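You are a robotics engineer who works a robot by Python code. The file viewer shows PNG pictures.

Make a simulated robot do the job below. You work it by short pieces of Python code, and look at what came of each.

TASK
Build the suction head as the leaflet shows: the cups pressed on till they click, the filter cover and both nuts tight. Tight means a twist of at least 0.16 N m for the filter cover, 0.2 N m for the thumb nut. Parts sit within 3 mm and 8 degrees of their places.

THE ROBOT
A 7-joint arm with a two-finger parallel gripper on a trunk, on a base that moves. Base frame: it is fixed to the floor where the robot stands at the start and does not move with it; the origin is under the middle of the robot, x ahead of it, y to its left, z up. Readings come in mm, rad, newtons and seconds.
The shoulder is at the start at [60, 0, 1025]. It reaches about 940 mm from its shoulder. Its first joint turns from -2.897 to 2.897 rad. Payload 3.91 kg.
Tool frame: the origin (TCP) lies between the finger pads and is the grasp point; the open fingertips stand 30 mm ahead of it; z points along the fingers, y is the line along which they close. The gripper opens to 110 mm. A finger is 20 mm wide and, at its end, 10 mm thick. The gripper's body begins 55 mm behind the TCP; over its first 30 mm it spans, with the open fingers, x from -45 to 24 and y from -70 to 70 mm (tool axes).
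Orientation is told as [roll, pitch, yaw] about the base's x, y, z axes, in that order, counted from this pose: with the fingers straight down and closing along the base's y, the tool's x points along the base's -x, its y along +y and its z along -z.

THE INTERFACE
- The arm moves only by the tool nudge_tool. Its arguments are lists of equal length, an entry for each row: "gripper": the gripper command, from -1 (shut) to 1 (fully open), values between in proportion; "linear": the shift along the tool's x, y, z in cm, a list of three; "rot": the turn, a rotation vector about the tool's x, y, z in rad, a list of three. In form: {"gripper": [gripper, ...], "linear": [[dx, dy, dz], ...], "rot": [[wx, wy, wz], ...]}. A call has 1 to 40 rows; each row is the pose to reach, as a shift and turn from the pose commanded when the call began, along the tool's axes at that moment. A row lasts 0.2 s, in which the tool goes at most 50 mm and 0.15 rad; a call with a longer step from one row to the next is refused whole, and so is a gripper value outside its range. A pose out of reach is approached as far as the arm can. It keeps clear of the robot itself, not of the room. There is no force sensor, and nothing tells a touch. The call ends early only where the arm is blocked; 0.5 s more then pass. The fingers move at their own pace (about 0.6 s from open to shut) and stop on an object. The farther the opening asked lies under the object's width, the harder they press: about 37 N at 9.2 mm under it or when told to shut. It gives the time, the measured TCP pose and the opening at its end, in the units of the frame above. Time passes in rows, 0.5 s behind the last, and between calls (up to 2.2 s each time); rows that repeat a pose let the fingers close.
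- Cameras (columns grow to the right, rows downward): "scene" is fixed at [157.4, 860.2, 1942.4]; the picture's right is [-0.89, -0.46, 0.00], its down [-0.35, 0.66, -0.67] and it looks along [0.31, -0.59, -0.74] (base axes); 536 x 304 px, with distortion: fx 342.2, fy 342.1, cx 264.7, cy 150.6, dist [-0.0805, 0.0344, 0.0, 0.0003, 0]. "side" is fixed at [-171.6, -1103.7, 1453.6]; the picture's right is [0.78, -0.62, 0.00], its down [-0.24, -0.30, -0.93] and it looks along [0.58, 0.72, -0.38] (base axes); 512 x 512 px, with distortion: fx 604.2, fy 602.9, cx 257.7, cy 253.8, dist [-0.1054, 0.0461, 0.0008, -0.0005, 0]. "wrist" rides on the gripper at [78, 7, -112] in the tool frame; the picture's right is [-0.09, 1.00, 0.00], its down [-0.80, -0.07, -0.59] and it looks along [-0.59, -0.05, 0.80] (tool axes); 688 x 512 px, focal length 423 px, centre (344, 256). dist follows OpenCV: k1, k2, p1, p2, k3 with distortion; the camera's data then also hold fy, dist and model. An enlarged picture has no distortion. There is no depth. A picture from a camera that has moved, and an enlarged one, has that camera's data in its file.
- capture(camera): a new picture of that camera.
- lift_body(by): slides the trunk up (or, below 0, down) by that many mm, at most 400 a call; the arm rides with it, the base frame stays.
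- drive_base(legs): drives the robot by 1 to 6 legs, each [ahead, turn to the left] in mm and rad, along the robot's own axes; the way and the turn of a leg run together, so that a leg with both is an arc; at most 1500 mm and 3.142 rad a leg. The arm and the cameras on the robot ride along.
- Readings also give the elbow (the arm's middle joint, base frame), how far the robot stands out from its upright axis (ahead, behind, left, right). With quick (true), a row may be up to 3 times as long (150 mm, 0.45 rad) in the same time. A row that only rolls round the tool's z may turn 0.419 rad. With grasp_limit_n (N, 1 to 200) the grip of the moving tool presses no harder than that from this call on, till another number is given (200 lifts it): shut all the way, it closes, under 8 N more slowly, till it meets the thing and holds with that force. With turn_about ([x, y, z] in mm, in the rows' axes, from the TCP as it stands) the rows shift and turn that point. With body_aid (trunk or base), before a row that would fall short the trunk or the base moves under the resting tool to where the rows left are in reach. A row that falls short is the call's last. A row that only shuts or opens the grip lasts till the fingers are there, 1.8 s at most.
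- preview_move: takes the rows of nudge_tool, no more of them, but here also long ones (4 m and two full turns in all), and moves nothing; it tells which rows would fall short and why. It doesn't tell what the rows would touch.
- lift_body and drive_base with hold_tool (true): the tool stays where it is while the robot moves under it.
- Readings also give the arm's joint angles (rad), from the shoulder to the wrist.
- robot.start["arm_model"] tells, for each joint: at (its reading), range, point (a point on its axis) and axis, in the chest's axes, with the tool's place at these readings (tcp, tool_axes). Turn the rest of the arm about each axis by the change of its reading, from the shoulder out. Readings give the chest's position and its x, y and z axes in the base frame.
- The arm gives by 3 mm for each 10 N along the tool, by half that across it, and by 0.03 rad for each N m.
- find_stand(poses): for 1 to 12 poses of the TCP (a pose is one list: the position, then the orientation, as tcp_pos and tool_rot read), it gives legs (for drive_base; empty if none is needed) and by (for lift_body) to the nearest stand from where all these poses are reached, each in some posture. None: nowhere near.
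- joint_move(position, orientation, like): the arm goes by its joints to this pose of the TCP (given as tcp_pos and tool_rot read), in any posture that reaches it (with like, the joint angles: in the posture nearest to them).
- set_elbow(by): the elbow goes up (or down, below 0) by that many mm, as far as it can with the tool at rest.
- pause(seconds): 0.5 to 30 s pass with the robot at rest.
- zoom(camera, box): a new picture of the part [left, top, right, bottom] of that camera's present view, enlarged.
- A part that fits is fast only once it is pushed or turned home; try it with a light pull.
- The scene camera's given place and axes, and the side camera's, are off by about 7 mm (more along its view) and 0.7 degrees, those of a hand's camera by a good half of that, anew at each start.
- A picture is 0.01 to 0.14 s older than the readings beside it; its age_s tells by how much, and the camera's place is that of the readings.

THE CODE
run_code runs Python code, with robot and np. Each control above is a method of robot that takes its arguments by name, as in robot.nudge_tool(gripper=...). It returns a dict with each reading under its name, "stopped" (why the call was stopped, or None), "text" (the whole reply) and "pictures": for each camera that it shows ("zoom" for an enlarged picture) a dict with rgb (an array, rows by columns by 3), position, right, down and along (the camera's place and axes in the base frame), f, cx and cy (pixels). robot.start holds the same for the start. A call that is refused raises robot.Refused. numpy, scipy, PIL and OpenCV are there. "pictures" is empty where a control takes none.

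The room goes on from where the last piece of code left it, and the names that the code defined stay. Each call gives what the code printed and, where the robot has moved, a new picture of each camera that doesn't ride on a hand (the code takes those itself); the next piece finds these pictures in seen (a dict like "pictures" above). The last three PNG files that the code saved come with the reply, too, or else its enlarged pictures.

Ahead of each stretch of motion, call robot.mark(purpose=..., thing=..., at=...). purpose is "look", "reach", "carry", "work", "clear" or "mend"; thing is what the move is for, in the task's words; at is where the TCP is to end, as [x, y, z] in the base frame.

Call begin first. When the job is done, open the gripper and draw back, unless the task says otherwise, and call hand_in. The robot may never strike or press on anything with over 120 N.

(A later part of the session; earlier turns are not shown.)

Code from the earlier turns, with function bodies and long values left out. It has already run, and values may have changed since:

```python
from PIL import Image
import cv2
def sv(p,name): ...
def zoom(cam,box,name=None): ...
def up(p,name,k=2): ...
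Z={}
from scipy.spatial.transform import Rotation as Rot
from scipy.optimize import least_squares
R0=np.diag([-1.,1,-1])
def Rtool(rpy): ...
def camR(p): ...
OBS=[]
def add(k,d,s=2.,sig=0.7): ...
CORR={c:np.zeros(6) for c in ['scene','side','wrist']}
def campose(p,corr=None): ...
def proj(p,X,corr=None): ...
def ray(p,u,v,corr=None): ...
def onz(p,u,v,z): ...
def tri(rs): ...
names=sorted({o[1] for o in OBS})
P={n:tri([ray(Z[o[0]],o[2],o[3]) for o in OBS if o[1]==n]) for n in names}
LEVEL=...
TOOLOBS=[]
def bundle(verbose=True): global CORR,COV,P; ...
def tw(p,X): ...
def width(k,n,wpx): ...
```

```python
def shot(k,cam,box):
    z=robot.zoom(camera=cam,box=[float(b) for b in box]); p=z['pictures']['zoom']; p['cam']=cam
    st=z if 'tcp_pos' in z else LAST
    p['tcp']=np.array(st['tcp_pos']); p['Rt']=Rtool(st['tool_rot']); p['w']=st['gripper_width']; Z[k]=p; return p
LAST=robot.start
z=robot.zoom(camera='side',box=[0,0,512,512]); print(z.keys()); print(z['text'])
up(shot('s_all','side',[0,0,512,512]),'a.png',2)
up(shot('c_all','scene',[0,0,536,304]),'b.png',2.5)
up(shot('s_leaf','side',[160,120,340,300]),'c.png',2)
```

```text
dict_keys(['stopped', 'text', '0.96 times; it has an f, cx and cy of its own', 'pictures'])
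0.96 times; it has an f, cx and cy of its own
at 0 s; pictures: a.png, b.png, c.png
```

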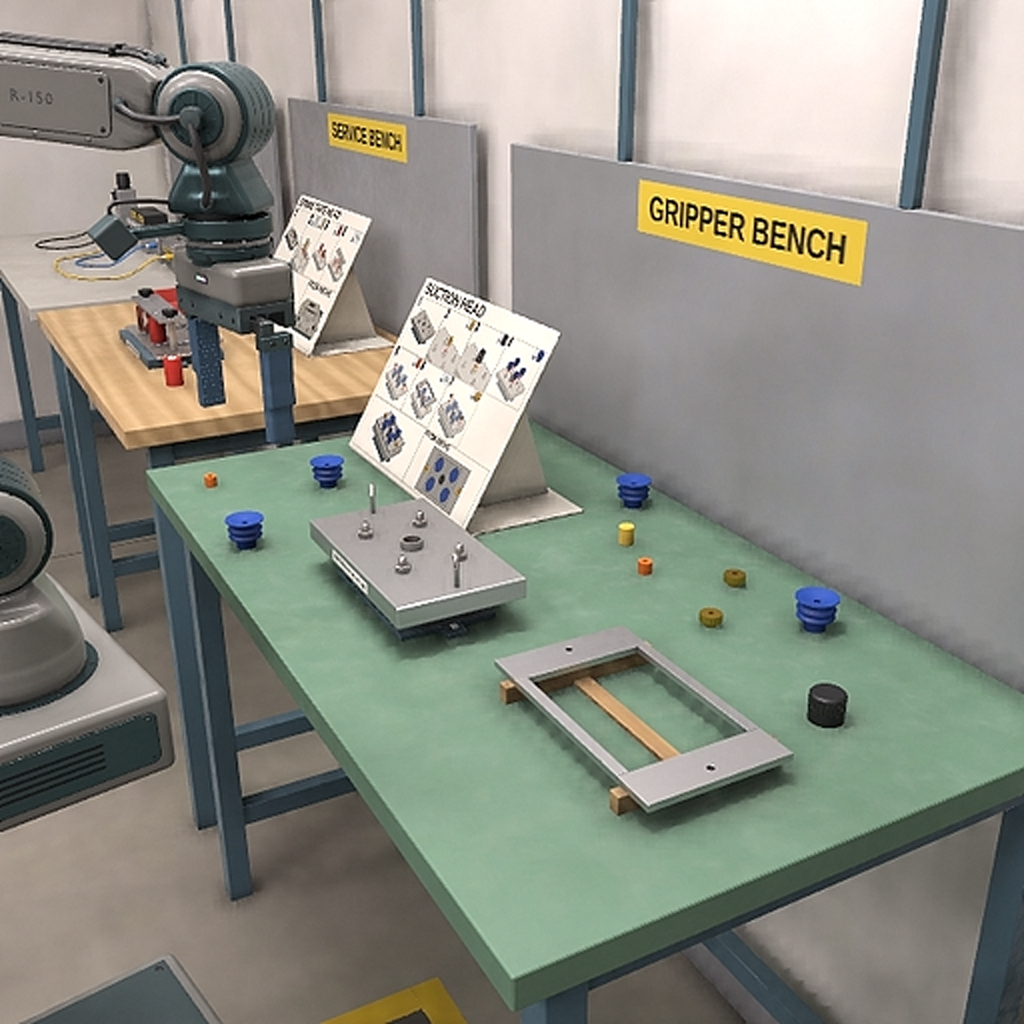

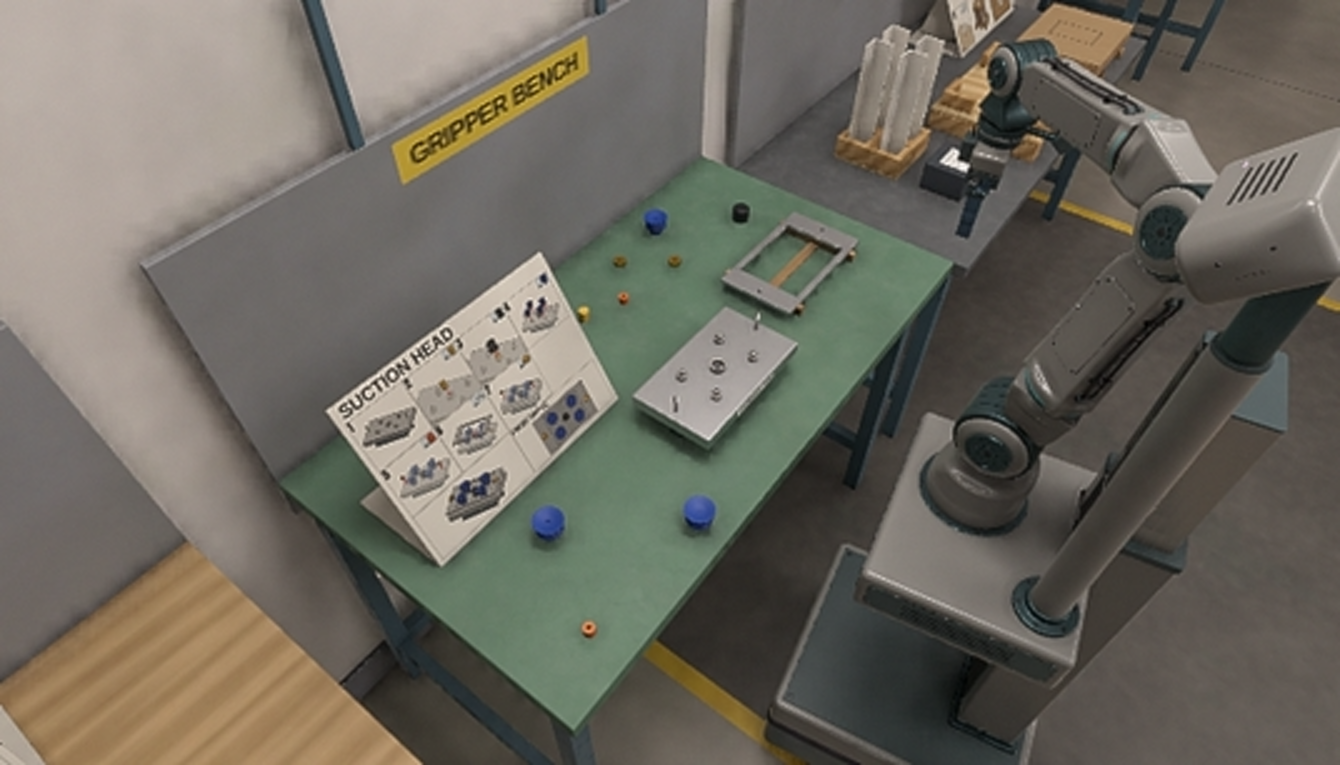

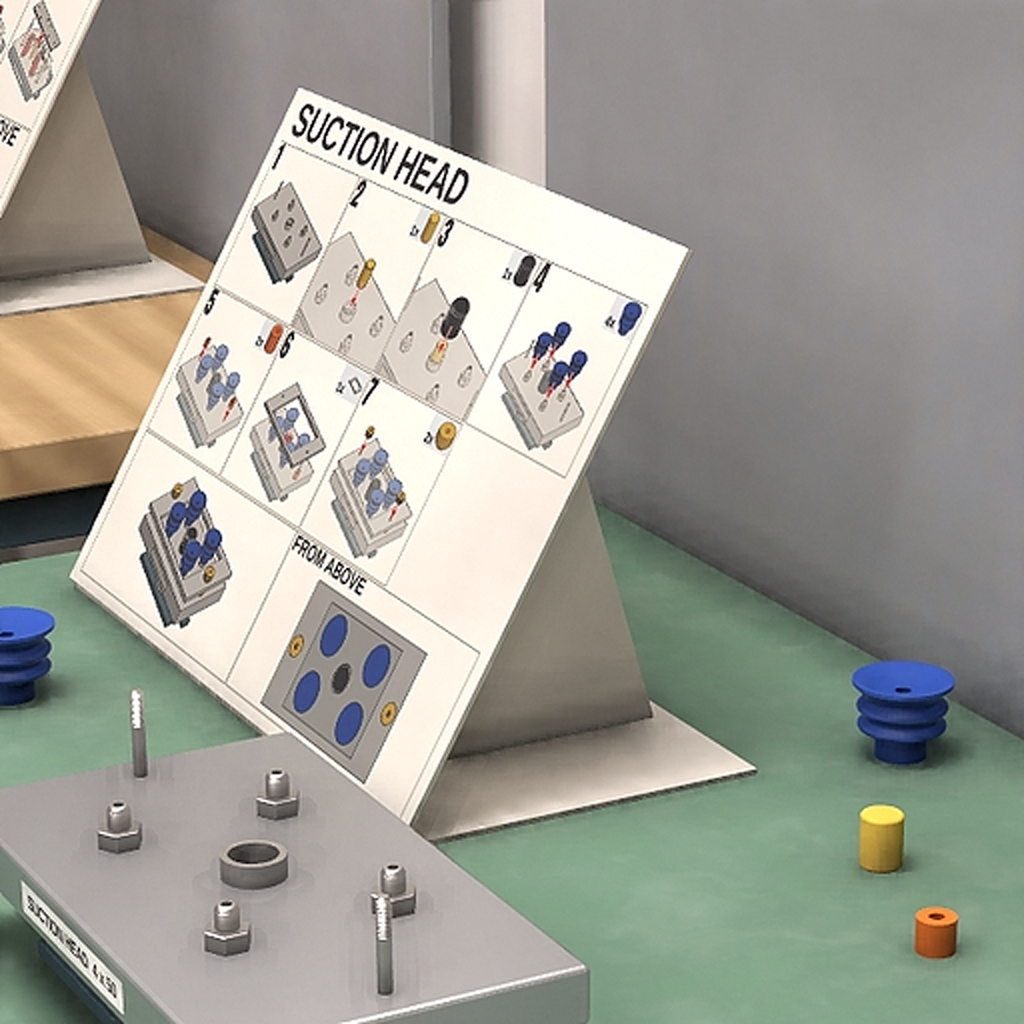

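```python
def T2(a,b):
    rs=[ray(Z[a[0]],a[1]/a[3],a[2]/a[3]),ray(Z[b[0]],b[1]/b[3],b[2]/b[3])]; X=tri(rs)
    return X,[round(float(np.linalg.norm(np.cross(X-o,d))),1) for o,d in rs]
print('leaf TL',T2(('s_all',428,279,2),('c_all',325,410,2.5)))
print('leaf TR',T2(('s_all',561,331,2),('c_all',540,253,2.5)))
print('leaf BL',T2(('s_all',349,441,2),('c_all',441,565,2.5)))
print('bench NL',T2(('s_all',147,470,2),('c_all',576,728,2.5)))
print('bench NR',T2(('s_all',514,978,2),('c_all',953,262,2.5)))
print('board TL',T2(('s_all',511,145,2),('c_all',142,266,2.5)))
print('trunk FR',T2(('s_all',165,692,2),('c_all',926,413,2.5)))
print('base FR',T2(('s_all',168,957,2),('c_all',842,545,2.5)))
zb=824
print('leaf BR',onz(Z['c_all'],619/2.5,398/2.5,zb),'foot',onz(Z['s_leaf'],757/2,770/2,zb))
print('bench FR',onz(Z['c_all'],703/2.5,157/2.5,zb),'FL',onz(Z['c_all'],281/2.5,482/2.5,zb))
print('trunk FL',onz(Z['c_all'],861/2.5,573/2.5,860))
def zof(k,n,u,v,dr=0):
    # height of a point at the front rim (radius dr toward the camera) under the point n
    o,d=ray(Z[k],u/2,v/2); h=np.linalg.norm(P[n][:2]-o[:2])-dr; return o[2]+d[2]*h/np.linalg.norm(d[:2])
print('filter bottom',zof('s_parts','filt',111,351,10),'spacer',zof('s_parts','spA',180,461,9),'cup',zof('s_parts','cupR',812,677,13),'cover',zof('s_frame','cover',895,437,19.3))
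print('nut knurl bottom',zof('s_parts','nut2',426,653,13.5))
print('sock base',zof('s_plate','sock',488,443,13.6),'hex top',zof('s_plate','nNR',448,511,8),'hex base',zof('s_plate','nNR',448,539,8.5))
P['cupB']=onz(Z['s_parts'],139.5/2,105/2,P['cupR'][2])
print(np.degrees(np.arctan2(*(P['sL']-P['sR'])[:2])),np.degrees(np.arctan2(*(P['hL']-P['hR'])[:2])),np.linalg.norm(P['sL']-P['sR']),np.linalg.norm(P['hL']-P['hR']))
```

```text
leaf TL (array([ 882.9 ,  450.88, 1087.47]), [1.8, 1.8])
leaf TR (array([ 809.26,   39.32, 1088.76]), [1.3, 1.3])
leaf BL (array([732.99, 476.51, 836.07]), [0.8, 0.8])
bench NL (array([432.03, 582.36, 824.77]), [1.6, 1.6])
bench NR (array([ 228.38, -593.2 ,  822.44]), [0.7, 0.7])
board TL (array([1074.26,  476.42, 1282.67]), [2.7, 2.7])
trunk FR (array([ 166.9 , -127.21,  863.36]), [0.7, 0.7])
base FR (array([192.53, -49.1 , 482.33]), [33.6, 33.6])
leaf BR [662.91  58.01 824.  ] foot [853.64  35.01 824.  ]
bench FR [ 858.81 -696.24  824.  ] FL [1065.43  472.74  824.  ]
trunk FL [168.07 211.08 860.  ]
filter bottom 824.9147255690787 spacer 824.1023037515812 cup 823.5934425417748 cover 823.9634730367928
nut knurl bottom 827.5968397227142
sock base 887.2478138619844 hex top 895.118319327804 hex base 887.0962343056304
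9.906748904723223 9.971892629257932 243.8842368962751 243.18760013688765
at 0 s; pictures: none, as the robot has not moved
```

```python
A0=np.radians(-9.9)
N=np.array([np.cos(A0),np.sin(A0),0]); L=np.array([-np.sin(A0),np.cos(A0),0]); UP=np.array([0,0,1.])
def nl(X): return np.array([X@N,X@L,X[2]])
def fromnl(n,l,z): return N*n+L*l+UP*z
for n in ['filt','cover','cupR','cupB','cupL1','cupL2','spA','spB','nut1','nut2','sock','nNL','nFL','nNR','nFR','sL','sR','hL','hR','fNL','fFL','fNR','fFR']: print(n,nl(P[n]))
print('strut foot',nl(onz(Z['s_leaf'],651/2,717/2,826)))
poses=[[822,-85,900,0,0,A0],[683,-517,900,0,0,-0.6],[840,-258,900,0,0,A0],[516,-35,950,0,0,A0],[484,460,900,0,0,0.5]]
r=robot.find_stand(poses=poses); print(r['text'])
up(shot('c_trunk','scene',[290,130,500,304]),'a.png',2)
up(shot('s_trunk','side',[0,230,282,512]),'b.png',2)
```

```text
filt [824.54  57.82 848.79]
cover [ 761.65 -392.34  853.34]
cupR [ 881.56 -243.28  862.88]
cupB [908.25 165.76 862.88]
cupL1 [551.6  451.29 862.9 ]
cupL2 [379.51 293.99 862.87]
spA [795.37 -28.26 839.61]
spB [397.17 536.87 839.64]
nut1 [ 872.05 -109.59  838.46]
nut2 [ 782.87 -179.19  838.47]
sock [514.92  54.09 897.11]
nNL [478.74 110.09 904.98]
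nFL [550.55 110.33 904.94]
nNR [478.69  -2.33 904.91]
nFR [550.75  -1.71 904.98]
sL [514.9  175.75 926.45]
sR [514.87 -68.13 926.5 ]
hL [ 584.55 -193.6   850.99]
hR [ 584.25 -436.79  850.99]
fNL [ 505.16 -175.76  850.88]
fFL [ 663.25 -175.19  850.92]
fNR [ 504.67 -456.32  850.91]
fFR [ 663.34 -454.73  850.94]
strut foot [822.44 262.53 826.  ]
legs: [[0.0, -0.244], [309.2, 0.0], [0.0, -0.017]]
by: -100.0
at 0 s; pictures: scene, side, a.png, b.png
```

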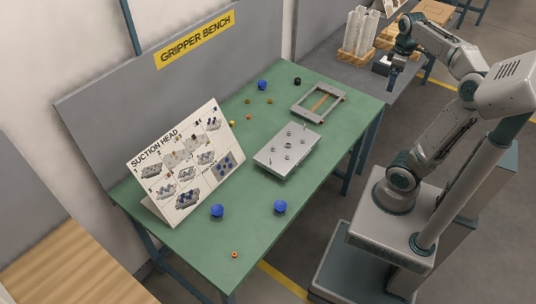

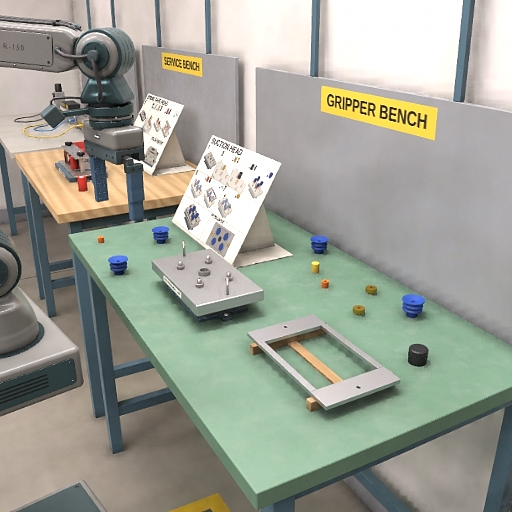

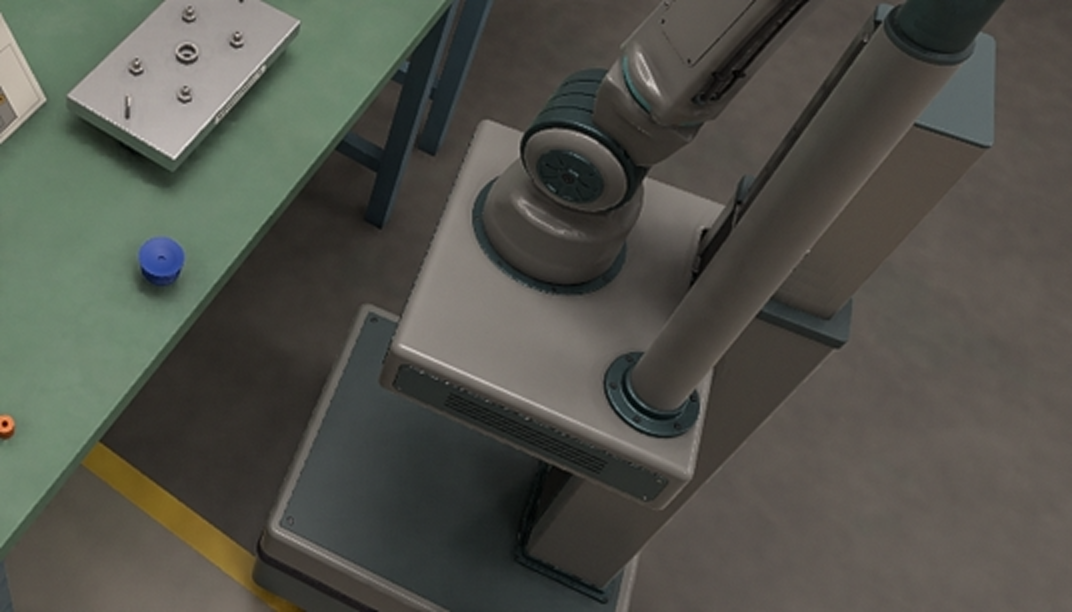

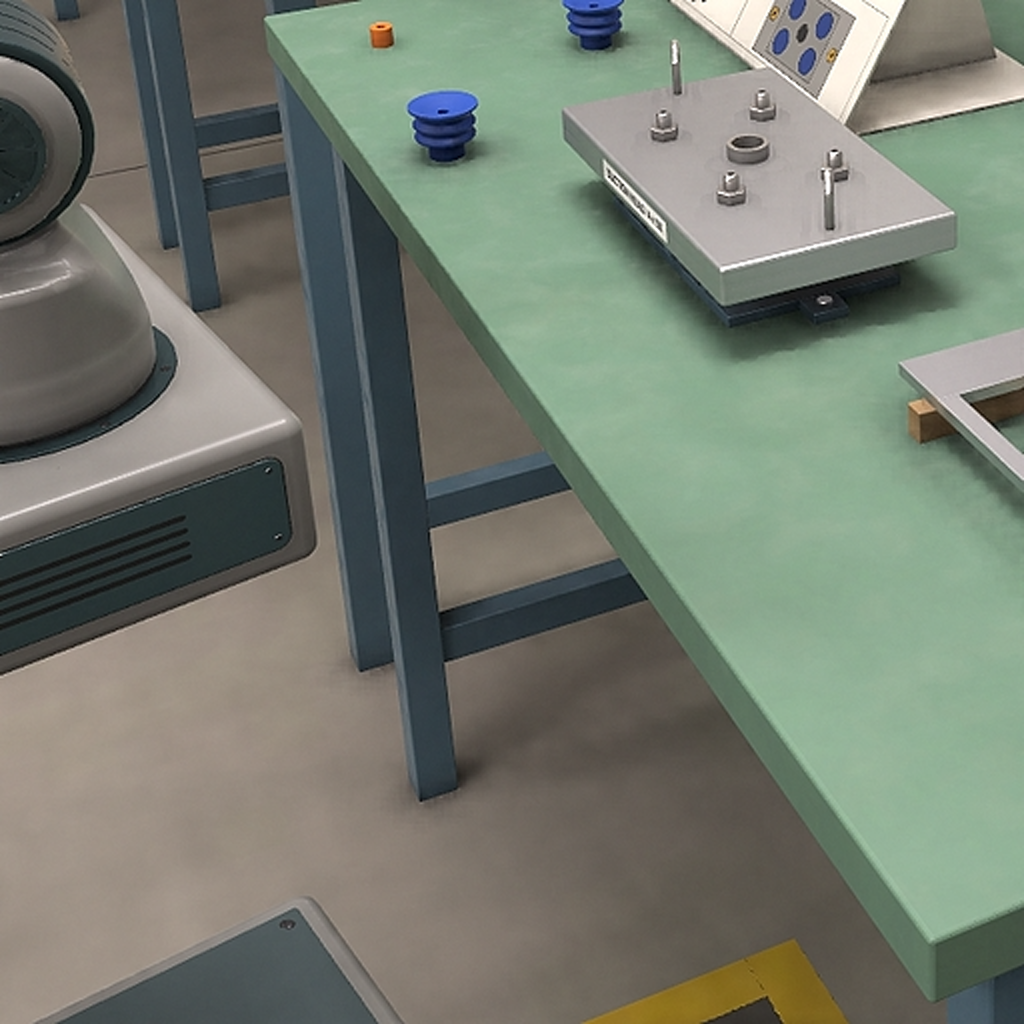

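```python
def upd(r):
    global LAST
    LAST=r
    print('t',r['time'],'tcp',np.array(r['tcp_pos']),'nl',nl(np.array(r['tcp_pos'])),'rot',r['tool_rot'],'w',r['gripper_width'],'stop',r['stopped'])
    print('   q',r['joint angles'],'elbow',r['elbow'],'chest',r['chest position'])
    return r
robot.mark(purpose='reach',thing='filter',at=[290,-315,1194])
r=upd(robot.drive_base(legs=[[128,-0.173]])); print(r['text'])
```

```text
t 1.5 tcp [ 287.9 -312.6 1194.7] nl [ 337.36 -258.45 1194.7 ] rot [0.0, -0.002, -0.173] w 110.1 stop None
   q [0.199, -0.29, -0.663, 1.902, -0.178, 1.471, -0.826] elbow [104.5, -11.5, 1396.8] chest [127.3, -10.7, 1024.2]
time: 1.5
tcp_pos: [287.9, -312.6, 1194.7]
tool_rot: [0.0, -0.002, -0.173]
gripper_width: 110.1
joint angles: [0.199, -0.29, -0.663, 1.902, -0.178, 1.471, -0.826]
elbow: [104.5, -11.5, 1396.8]
trunk travel left (down, up): [-470.0, 140.0]
robot x, y, heading: [127.6, -12.4, -0.171]
stands out: [266.0, 257.0, 258.0, 340.0]
chest position: [127.3, -10.7, 1024.2]
chest axes: [[0.985, -0.1726, -0.0003], [0.1726, 0.985, 0.0], [0.0003, -0.0001, 1.0]]
at 2 s; pictures: scene, side
```

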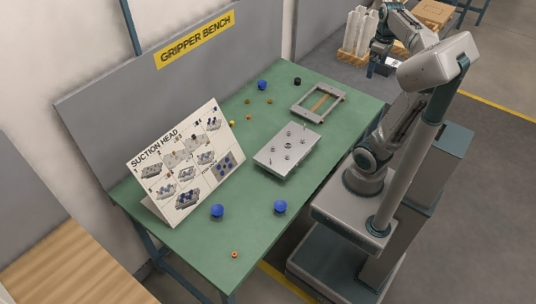

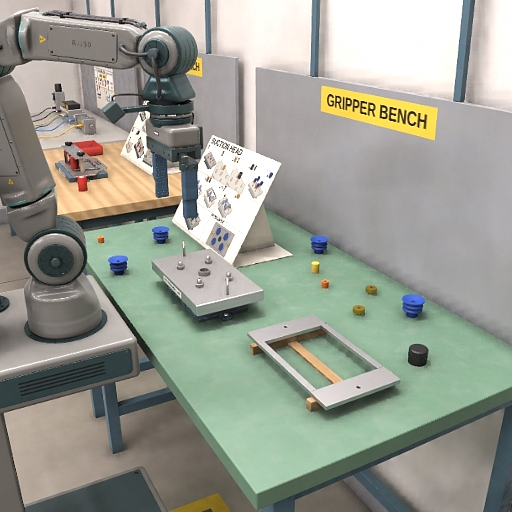

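```python
from scipy.spatial.transform import Slerp
from scipy.ndimage import gaussian_filter1d
def RT(yaw=0,tilt=0):
    # yaw in rad from the bench normal; tilt>0: fingers point away from the robot
    return Rot.from_euler('z',A0+yaw).as_matrix()@Rot.from_euler('y',-tilt).as_matrix()@R0
def meas(r=None):
    r=r or LAST; return np.array(r['tcp_pos']),Rtool(r['tool_rot'])
CMD=dict(p=meas()[0],R=RT(0),w=110.)
def G(w): return float(np.clip(w/55-1,-1,1))
def plan(wps,v=44,om=0.13,blend=0.9,acc=1.5,dec=2.5,minrows=2):
    # wps: (p,R,w[,speed]); returns absolute rows
    p0,Ra,w0=CMD['p'],CMD['R'],CMD['w']
    ps=[p0];Rs=[Ra];ws=[w0];ts=[0.]
    for wp in wps:
        p=np.asarray(wp[0],float); R=Rs[-1] if wp[1] is None else wp[1]; w=ws[-1] if wp[2] is None else wp[2]
        vv=wp[3] if len(wp)>3 else v
        d=max(np.linalg.norm(p-ps[-1])/vv,Rot.from_matrix(Rs[-1].T@R).magnitude()/om,1e-3)
        ps.append(p);Rs.append(R);ws.append(w);ts.append(ts[-1]+d)
    ts=np.array(ts);T=ts[-1]; n=max(int(T*50),50); tt=np.linspace(0,T,n); dt=tt[1]
    X=np.stack([np.interp(tt,ts,np.array(ps)[:,i]) for i in range(3)],1)
    rv=(Rot.from_matrix(Ra).inv()*Slerp(ts,Rot.from_matrix(np.array(Rs)))(np.clip(tt,0,T))).as_rotvec()
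    Y=np.c_[X,rv]; W=np.interp(tt,ts,ws)
    if len(wps)>1 and blend>0:
        k=min(n-1,int(4*blend/dt)+1)
        E=np.r_[2*Y[0]-Y[k:0:-1],Y,2*Y[-1]-Y[-2:-k-2:-1]]
        Y=gaussian_filter1d(E,blend/dt*0.6,axis=0,mode='nearest')[k:k+n]
    m=max(minrows,int(np.ceil(T+(acc+dec)/2*min(1,T/2+0.2))))
    u=(np.arange(m*50)+.5)/50; vel=np.minimum(1,np.minimum(u/acc,(m-u)/dec)); s=np.cumsum(vel)[49::50]; s=s/s[-1]*T
    rows=[]
    for si in s:
        y=np.array([np.interp(si,tt,Y[:,i]) for i in range(6)])
        rows.append((y[:3],Ra@Rot.from_rotvec(y[3:]).as_matrix(),float(np.interp(si,tt,W))))
    rows[-1]=(ps[-1],Rs[-1],ws[-1])
    return rows
def args(rows):
    p0,Ra=CMD['p'],CMD['R']
    return dict(gripper=[G(w) for p,R,w in rows],linear=[[float(x) for x in (Ra.T@(p-p0))/10] for p,R,w in rows],rot=[[float(x) for x in Rot.from_matrix(Ra.T@R).as_rotvec()] for p,R,w in rows])
def prev(rows):
    r=robot.preview_move(**args(rows)); print(len(rows),'rows;',r['text']); return r
LOG=[]
def run(rows,**kw):
    r=robot.nudge_tool(**args(rows),**kw)
    CMD['p'],CMD['R'],CMD['w']=rows[-1]
    upd(r); p,R=meas()
    print('   err nl',nl(p-CMD['p']),'rot(mrad, base)',1000*Rot.from_matrix(R@CMD['R'].T).as_rotvec())
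    if r['stopped']: print(r['text'])
    LOG.append((dict(CMD),r)); return r
def go(wps,**kw):
    k={a:kw.pop(a) for a in list(kw) if a in('v','om','blend','acc','dec','minrows')}
    return run(plan(wps,**k),**kw)
AM=robot.start['arm_model']
def fk(q,r=None):
    r=r or LAST; C=np.array(r['chest axes']); c=np.array(r['chest position'])
    R=np.eye(3);t=np.zeros(3);pts=[]
    for i in range(7):
        a=np.array(AM['axis'][i]);a=a/np.linalg.norm(a);p=np.array(AM['point'][i])
        pts.append(R@p+t)
        Ri=Rot.from_rotvec(a*(q[i]-AM['at'][i])).as_matrix()
        t=R@(p-Ri@p)+t;R=R@Ri
    pts.append(R@np.array(AM['tcp'])+t)
    if C[0,1]*LAST['robot x, y, heading'][2]<0: C=C.T
    return np.array(pts)@C.T+c, C@R@np.array(AM['tool_axes']).T
print(fk(LAST['joint angles']))
f=P['filt']
rows=plan([(fromnl(760,10,1010),RT(0),60),(np.array([f[0],f[1],915]),RT(0),44)])
for p,R,w in rows: print(nl(p),round(w))
prev(rows)
```

```text
(array([[ 186.45,   -0.34,  864.32],
       [ 186.4 ,   -0.34, 1024.32],
       [ 153.77,    0.5 , 1133.55],
       [ 105.63,  -21.61, 1396.9 ],
       [ 193.25,  -96.57, 1422.92],
       [ 381.73, -239.95, 1399.56],
       [ 381.8 , -240.02, 1329.56],
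       [ 381.95, -240.14, 1194.56]]), array([[-0.98, -0.17,  0.  ],
       [-0.17,  0.98, -0.  ],
       [-0.  , -0.  , -1.  ]]))
[ 348.94 -251.09 1189.64] 109
[ 380.79 -230.86 1175.72] 105
[ 415.53 -208.79 1160.54] 101
[ 450.28 -186.72 1145.35] 97
[ 485.02 -164.66 1130.17] 93
[ 519.77 -142.59 1114.98] 88
[ 554.51 -120.52 1099.8 ] 84
[ 589.26  -98.45 1084.62] 80
[ 624.    -76.38 1069.43] 76
[ 658.75  -54.31 1054.25] 72
[ 693.49  -32.24 1039.07] 68
[ 728.11  -10.23 1023.7 ] 64
[ 759.84   10.53 1003.91] 60
[784.66  28.29 973.54] 54
[806.33  44.33 941.8 ] 49
[819.99  54.45 921.7 ] 45
[824.54  57.82 915.  ] 44
17 rows; every row is in reach
at 2 s; pictures: scene, side
```

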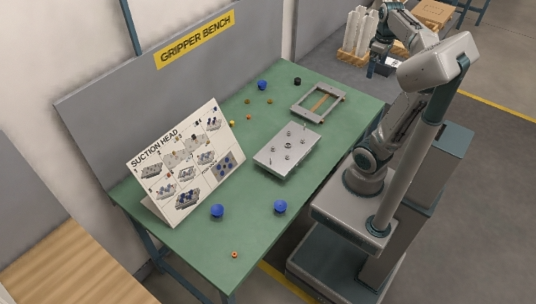

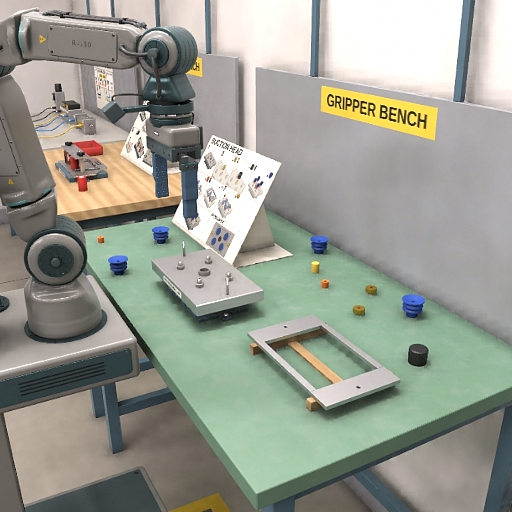

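```python
def fk(q,r=None):
    r=r or LAST; C=np.array(r['chest axes']).T; c=np.array(r['chest position'])
    R=np.eye(3);t=np.zeros(3);pts=[]
    for i in range(7):
        a=np.array(AM['axis'][i]);a=a/np.linalg.norm(a);p=np.array(AM['point'][i])
        pts.append(R@p+t)
        Ri=Rot.from_rotvec(a*(q[i]-AM['at'][i])).as_matrix()
        t=R@(p-Ri@p)+t;R=R@Ri
    pts.append(R@np.array(AM['tcp'])+t)
    return np.array(pts)@C.T+c, C@R@np.array(AM['tool_axes']).T
print(fk(LAST['joint angles'])[0][-1])
FULL={}
def full(cam):
    z=robot.capture(camera=cam); p=z['pictures'][cam]; p['cam']=cam; p['tcp'],p['Rt']=meas(); return p
def projd(p,X):
    uv=proj(p,X)
    if 'dist' in p and p['dist'] is not None:
        k=p['dist']; x=(uv-[p['cx'],p['cy']])/p['f']; r2=(x**2).sum(-1)
        uv=x*(1+k[0]*r2+k[1]*r2**2)*p['f']+[p['cx'],p['cy']]
    return uv
SZ=dict(wrist=(688,512),side=(512,512),scene=(536,304))
def look(k,cam,X,zoomf=6):
    p=full(cam); u,v=projd(p,np.asarray(X,float)); W,H=SZ[cam]; w,h=W/zoomf/2,H/zoomf/2
    u=np.clip(u,w,W-w);v=np.clip(v,h,H-h)
    return shot(k,cam,[max(0,u-w),max(0,v-h),min(W,u+w),min(H,v+h)])
p=full('wrist'); up(p,'a.png',1.5)
print(full('side').keys())
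```

```text
[ 288.86 -313.09 1194.41]
dict_keys(['position', 'right', 'down', 'along', 'f', 'cx', 'cy', 'fy', 'dist', 'model', 'age_s', 'rgb', 'cam', 'tcp', 'Rt'])
at 2 s; pictures: a.png
```

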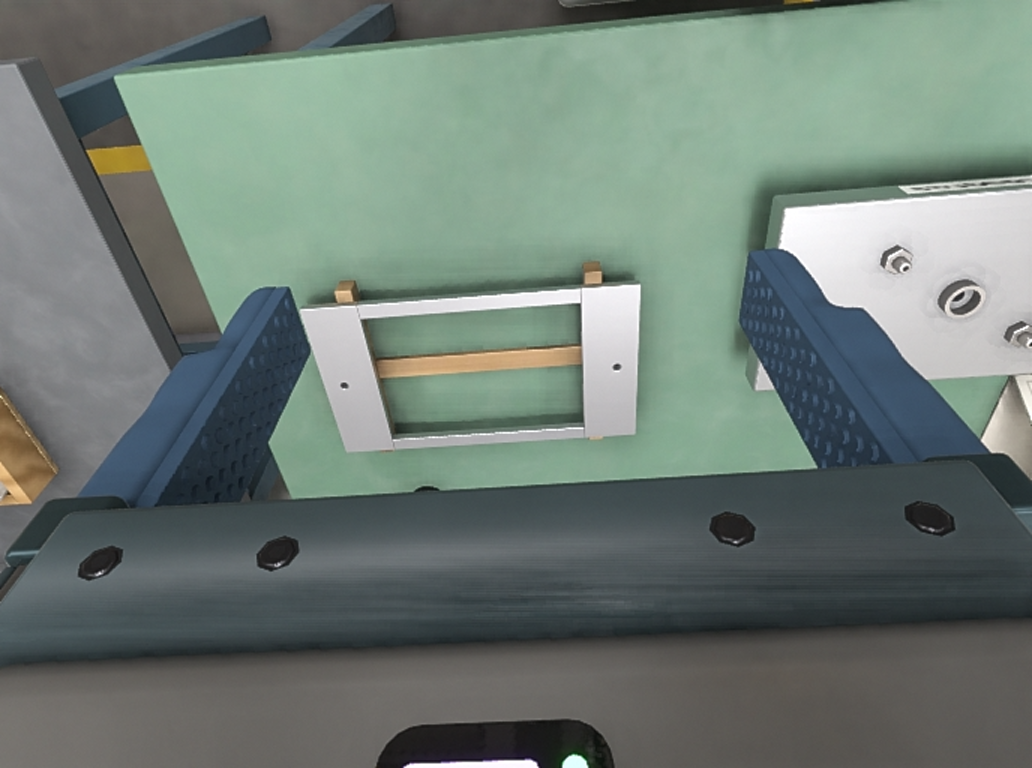

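```python
up(shot('w1_frame','wrist',[190,160,440,320]),'a.png',2)
up(shot('w1_plate','wrist',[560,140,688,250]),'b.png',2)
up(shot('s1_grip','side',[135,120,245,230]),'c.png',2)
for k in ['w1_frame','w1_plate']:
    print(k,{n:(2*proj(Z[k],P[n])).round(1).tolist() for n in (['hL','hR','fNL','fNR','fFL','fFR'] if 'frame' in k else ['nNR','sock','nFL'])})
k='s1_grip'
for X in [(10,56.2,30),(-10,56.2,30),(10,-65,30),(-10,-65,30)]:
    print('  ',X,2*proj(Z[k],tw(Z[k],X)))
```

```text
w1_frame {'hL': [1210.4, 536.3], 'hR': [206.2, 602.8], 'fNL': [1296.0, 232.0], 'fNR': [32.7, 323.2], 'fFL': [1279.3, 781.1], 'fFR': [213.2, 847.4]}
w1_plate {'nNR': [581.1, 355.8], 'sock': [955.4, 570.3], 'nFL': [1374.1, 827.5]}
   (10, 56.2, 30) [211.7  729.55]
   (-10, 56.2, 30) [317.52 713.57]
   (10, -65, 30) [469.61 923.15]
   (-10, -65, 30) [584.5  903.52]
at 2 s; pictures: a.png, b.png, c.png
```

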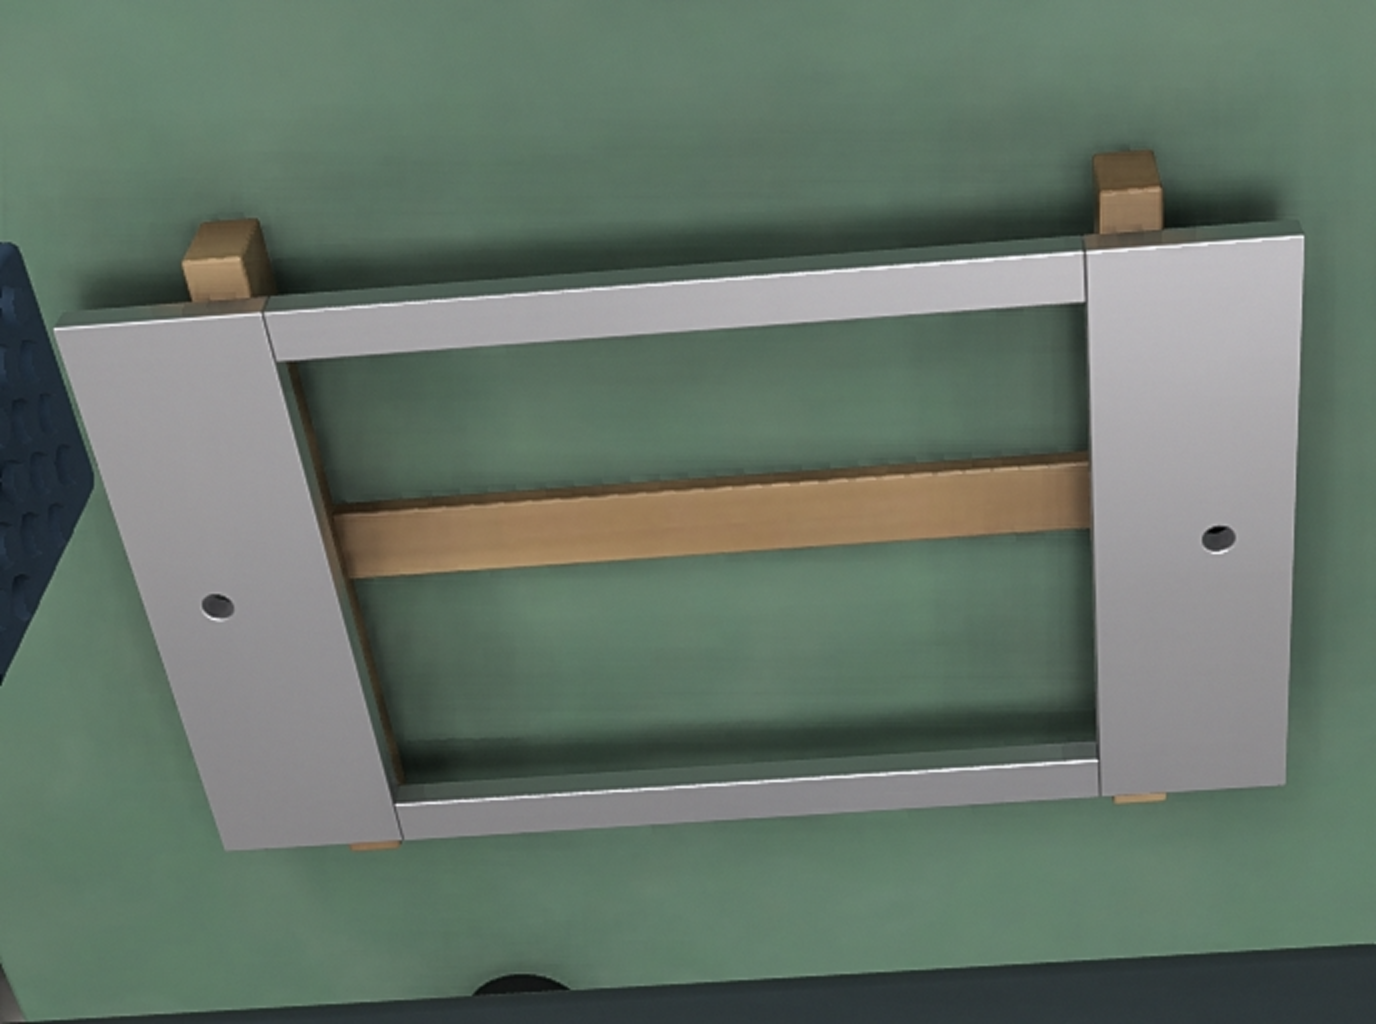

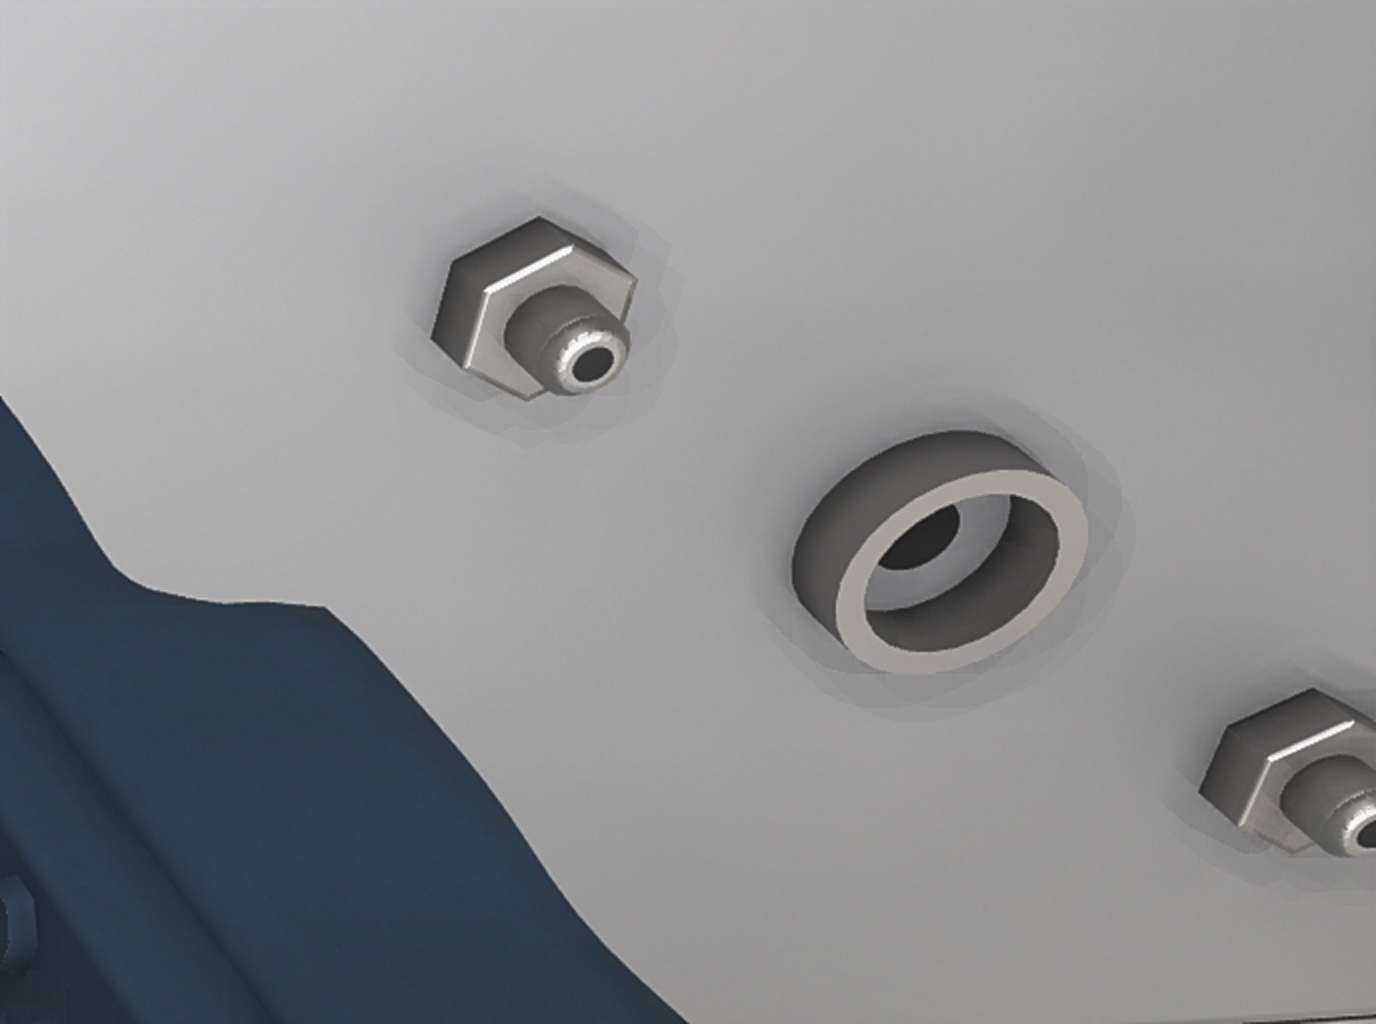

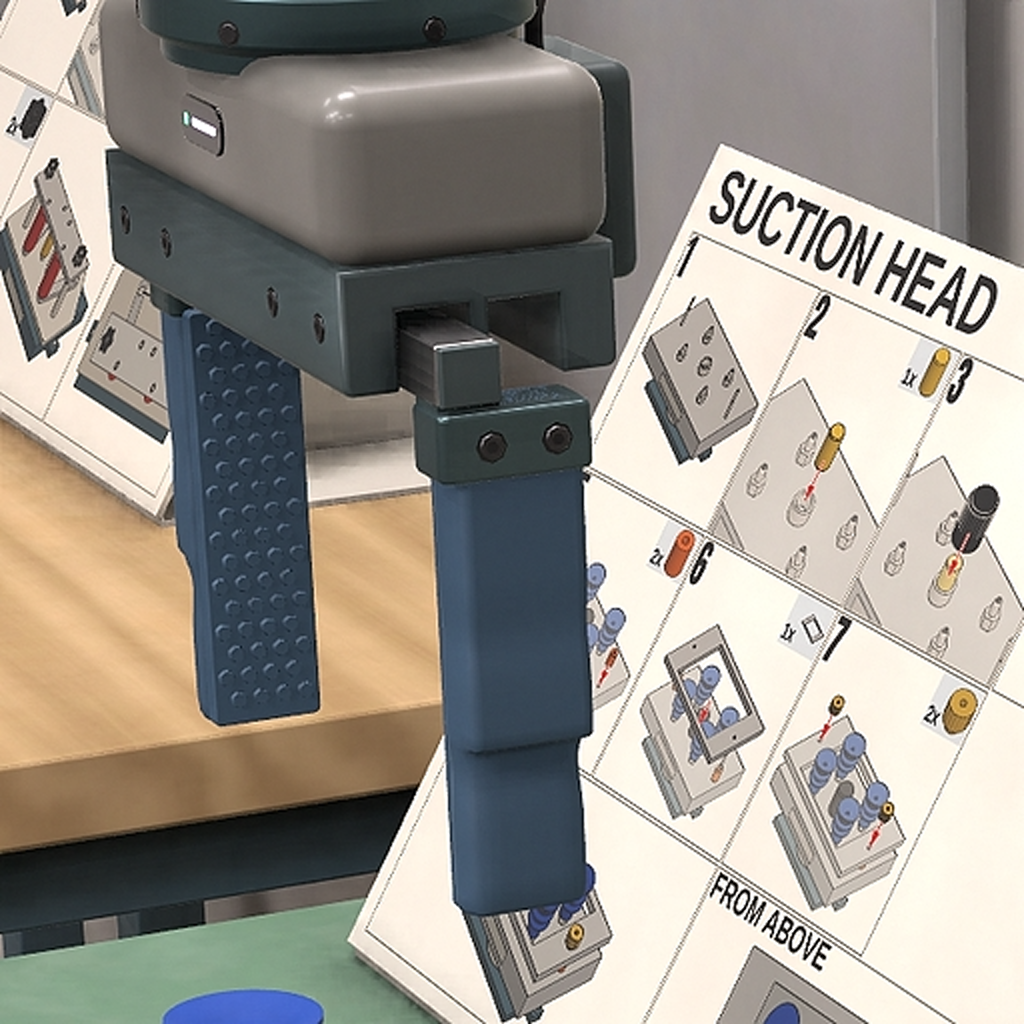

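```python
add('w1_frame',dict(hL=(1218.5,538.5),hR=(218.5,606.5),fNL=(1304,236),fNR=(55,329),fFL=(1285,784),fFR=(225,850)))
add('w1_plate',dict(nNR=(593,365),sock=(962,572)))
# hand camera's nominal mount
Ms=[Z[k]['Rt'].T@camR(Z[k]) for k in ['w_plate','w1_plate']]; ts=[Z[k]['Rt'].T@(Z[k]['position']-Z[k]['tcp']) for k in ['w_plate','w1_plate']]
print(Ms[0].round(4),Ms[1].round(4),ts)
robot.mark(purpose='reach',thing='filter',at=[float(f[0]),float(f[1]),866])
r=go([(fromnl(760,10,1010),RT(0),60),(np.array([f[0],f[1],905]),RT(0),44)])
up(full('wrist'),'a.png',1.5)
up(look('w2_f','wrist',P['filt'],3),'b.png',2)
up(look('s2_f','side',P['filt']+[0,0,30],5),'c.png',2)
print(2*proj(Z['w2_f'],P['filt']))
```

```text
[[-0.09 -0.8  -0.59]
 [ 1.   -0.07 -0.05]
 [-0.   -0.59  0.8 ]] [[-0.09 -0.8  -0.59]
 [ 1.   -0.07 -0.05]
 [-0.   -0.59  0.81]] [array([  78.59,    7.09, -112.09]), array([  76.09,    6.26, -111.65])]
t 6.0 tcp [821.6 -86.9 904.6] nl [824.31  55.65 904.6 ] rot [0.002, 0.002, -0.173] w 44.0 stop None
   q [-0.169, 0.873, -0.176, 1.199, 0.155, 1.086, -0.019] elbow [501.7, -31.4, 1239.2] chest [127.2, -10.6, 1024.2]
   err nl [-0.24 -2.17 -0.4 ] rot(mrad, base) [ 2.31  1.63 -0.21]
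[688.08 512.06]
at 6 s; pictures: scene, side, a.png, b.png, c.png
```

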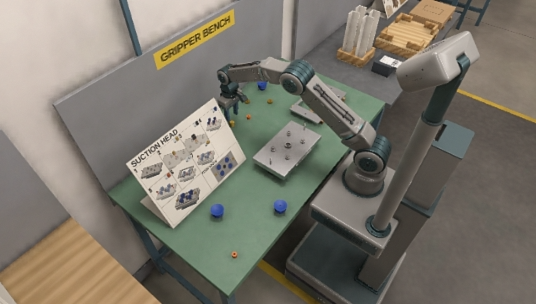

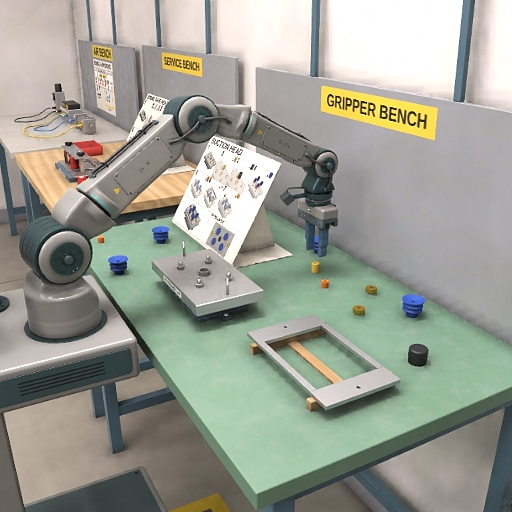

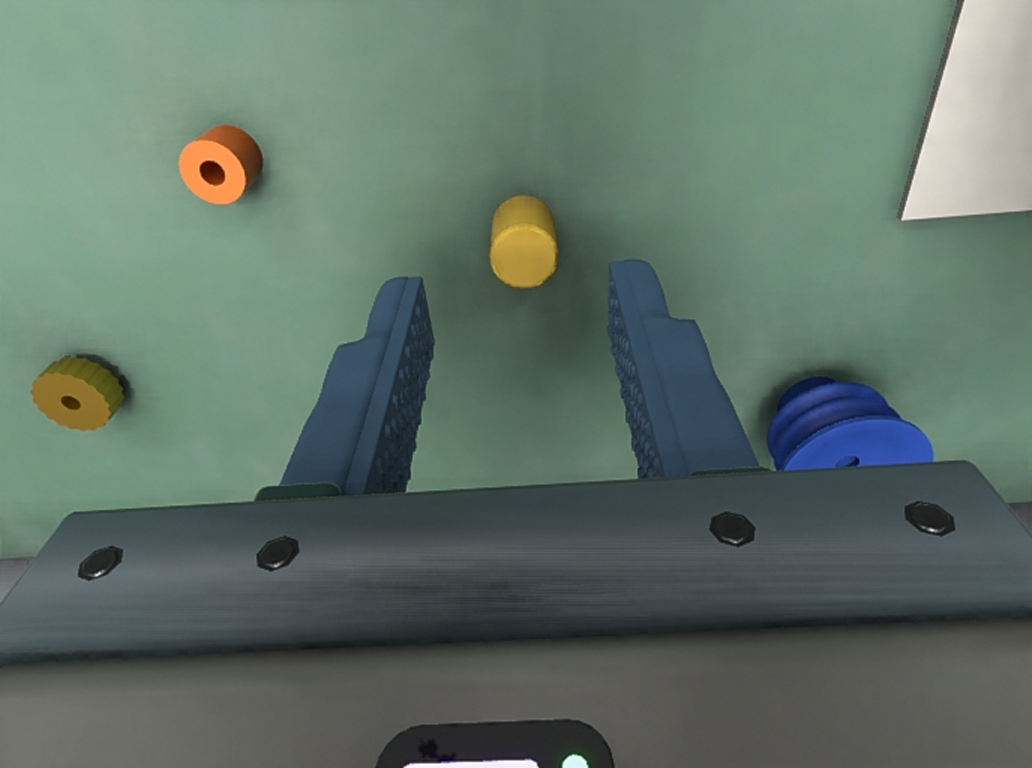

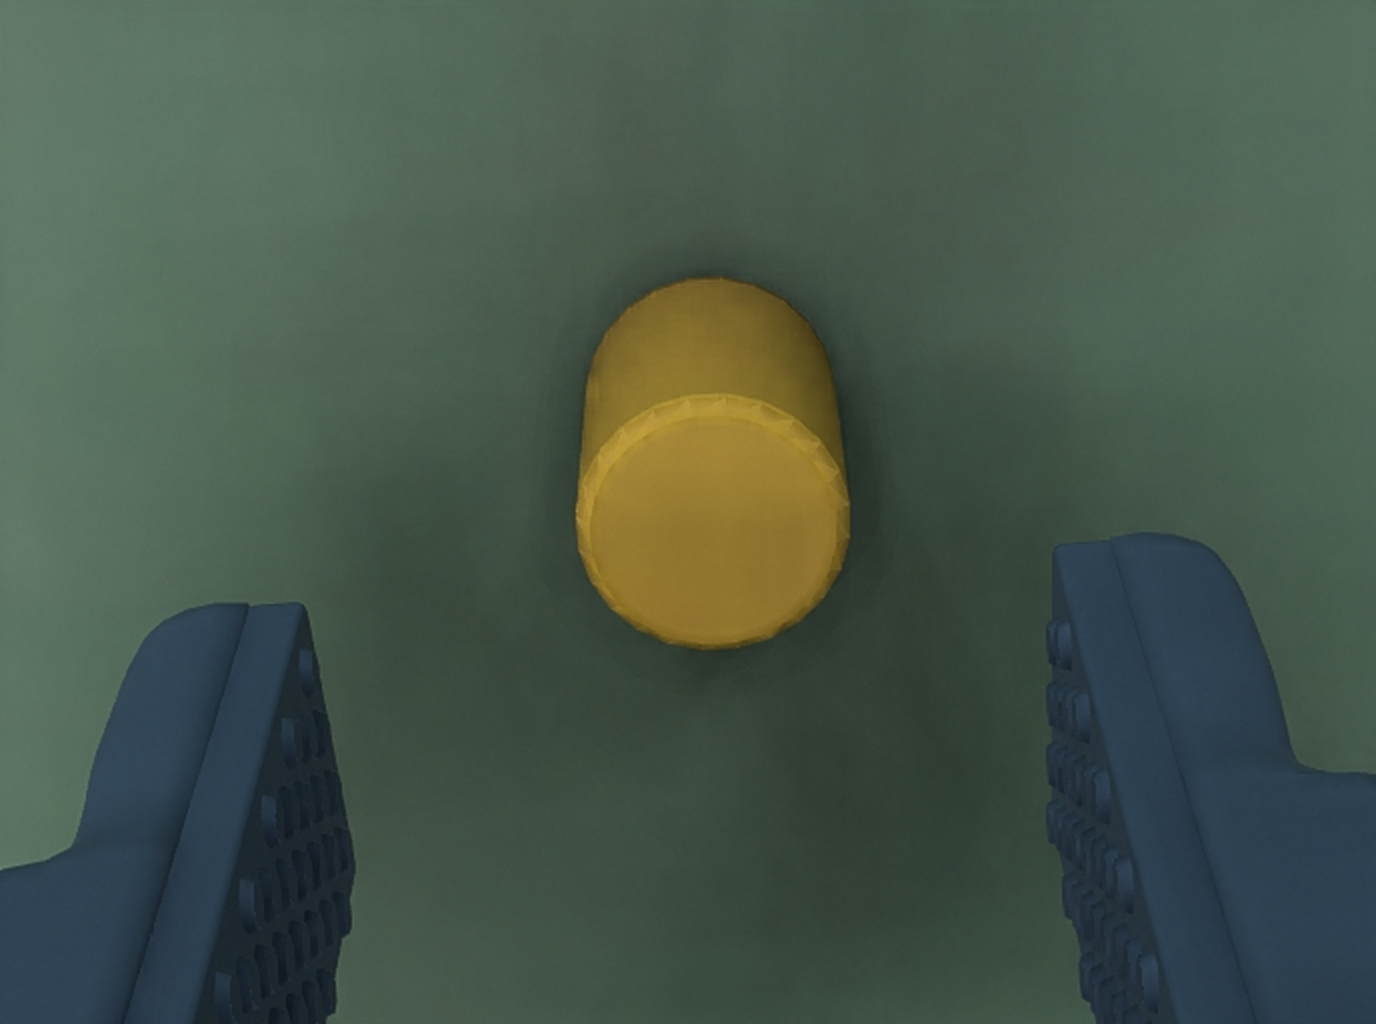

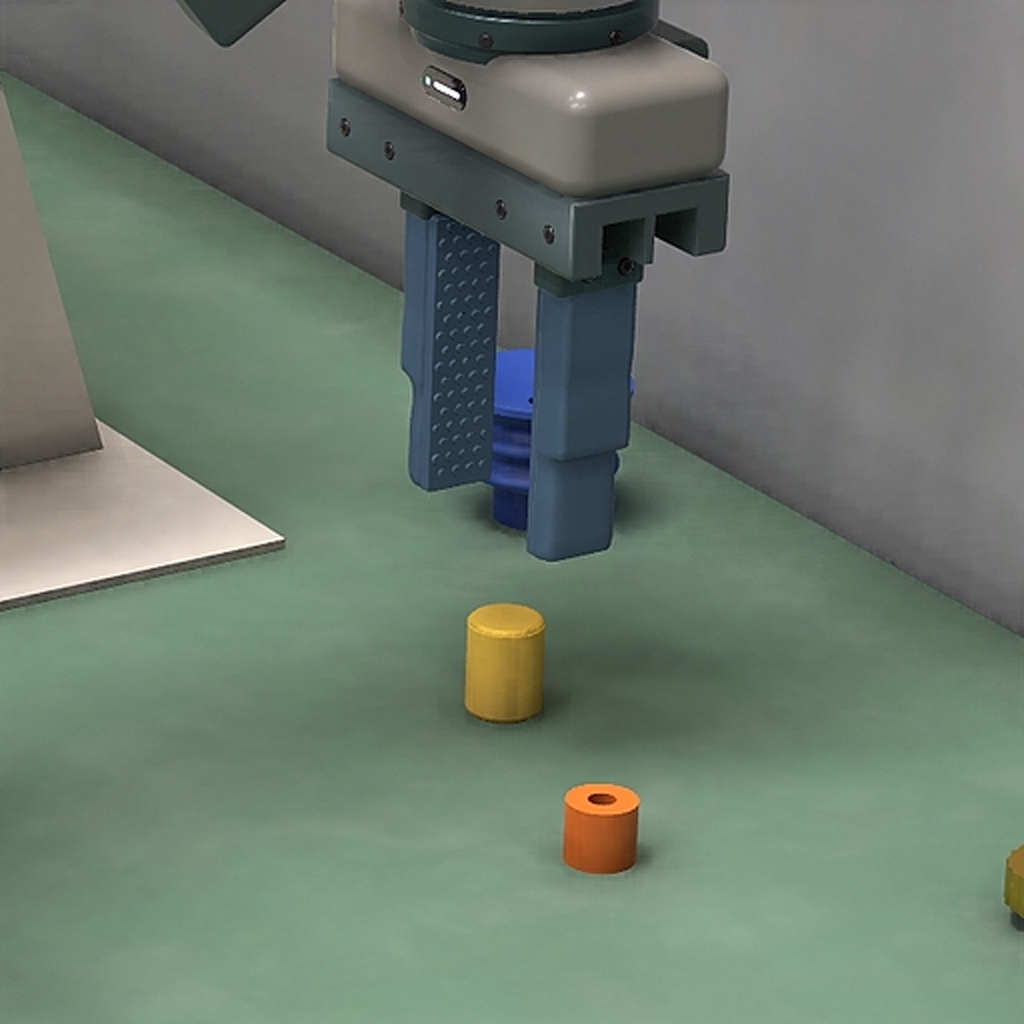

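```python
p=Z['w2_f']; print(p['Rt'].T@(p['position']-p['tcp'])); print(np.round(p['Rt'].T@camR(p),4).tolist()); print([np.round(M,4).tolist() for M in Ms])
def mont(ks,name,k=1,cols=2,marks=None):
    ims=[]
    for key in ks:
        im=cv2.resize(Z[key]['rgb'],None,fx=k,fy=k,interpolation=cv2.INTER_CUBIC) if k!=1 else Z[key]['rgb'].copy()
        ims.append(im)
    H=max(i.shape[0] for i in ims);W=max(i.shape[1] for i in ims); rows=(len(ims)+cols-1)//cols
    M=np.zeros((H*rows,W*cols,3),np.uint8)
    for j,im in enumerate(ims): M[(j//cols)*H:(j//cols)*H+im.shape[0],(j%cols)*W:(j%cols)*W+im.shape[1]]=im
    Image.fromarray(M).save(name)
look('w2_sp','wrist',P['spA'],6);look('w2_n1','wrist',P['nut1'],6);look('w2_cb','wrist',P['cupB']-[0,0,10],4);look('w2_f6','wrist',P['filt']-[0,0,8],6)
mont(['w2_sp','w2_n1','w2_cb','w2_f6'],'a.png')
for i,(u,v) in enumerate([(66,375),(185,369),(488,352),(620,345)]): shot('w2_scr%d'%i,'wrist',[u-57,v-43,u+57,v+43])
mont(['w2_scr%d'%i for i in range(4)],'b.png')
shot('w2_fl','wrist',[225,165,339,251]);shot('w2_fr','wrist',[365,155,479,241])
look('c2_g','scene',np.array(LAST['tcp_pos'])+[0,0,0],6)
mont(['w2_fl','w2_fr','c2_g'],'c.png')
```

```text
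[  77.52    9.15 -112.63]
[[-0.0882, -0.8022, -0.5905], [0.9961, -0.0714, -0.0517], [-0.0007, -0.5928, 0.8054]]
[[[-0.089, -0.8014, -0.5915], [0.996, -0.0723, -0.0519], [-0.0011, -0.5938, 0.8046]], [[-0.086, -0.8032, -0.5894], [0.9963, -0.0705, -0.0494], [-0.0019, -0.5915, 0.8063]]]
at 6 s; pictures: a.png, b.png, c.png
```

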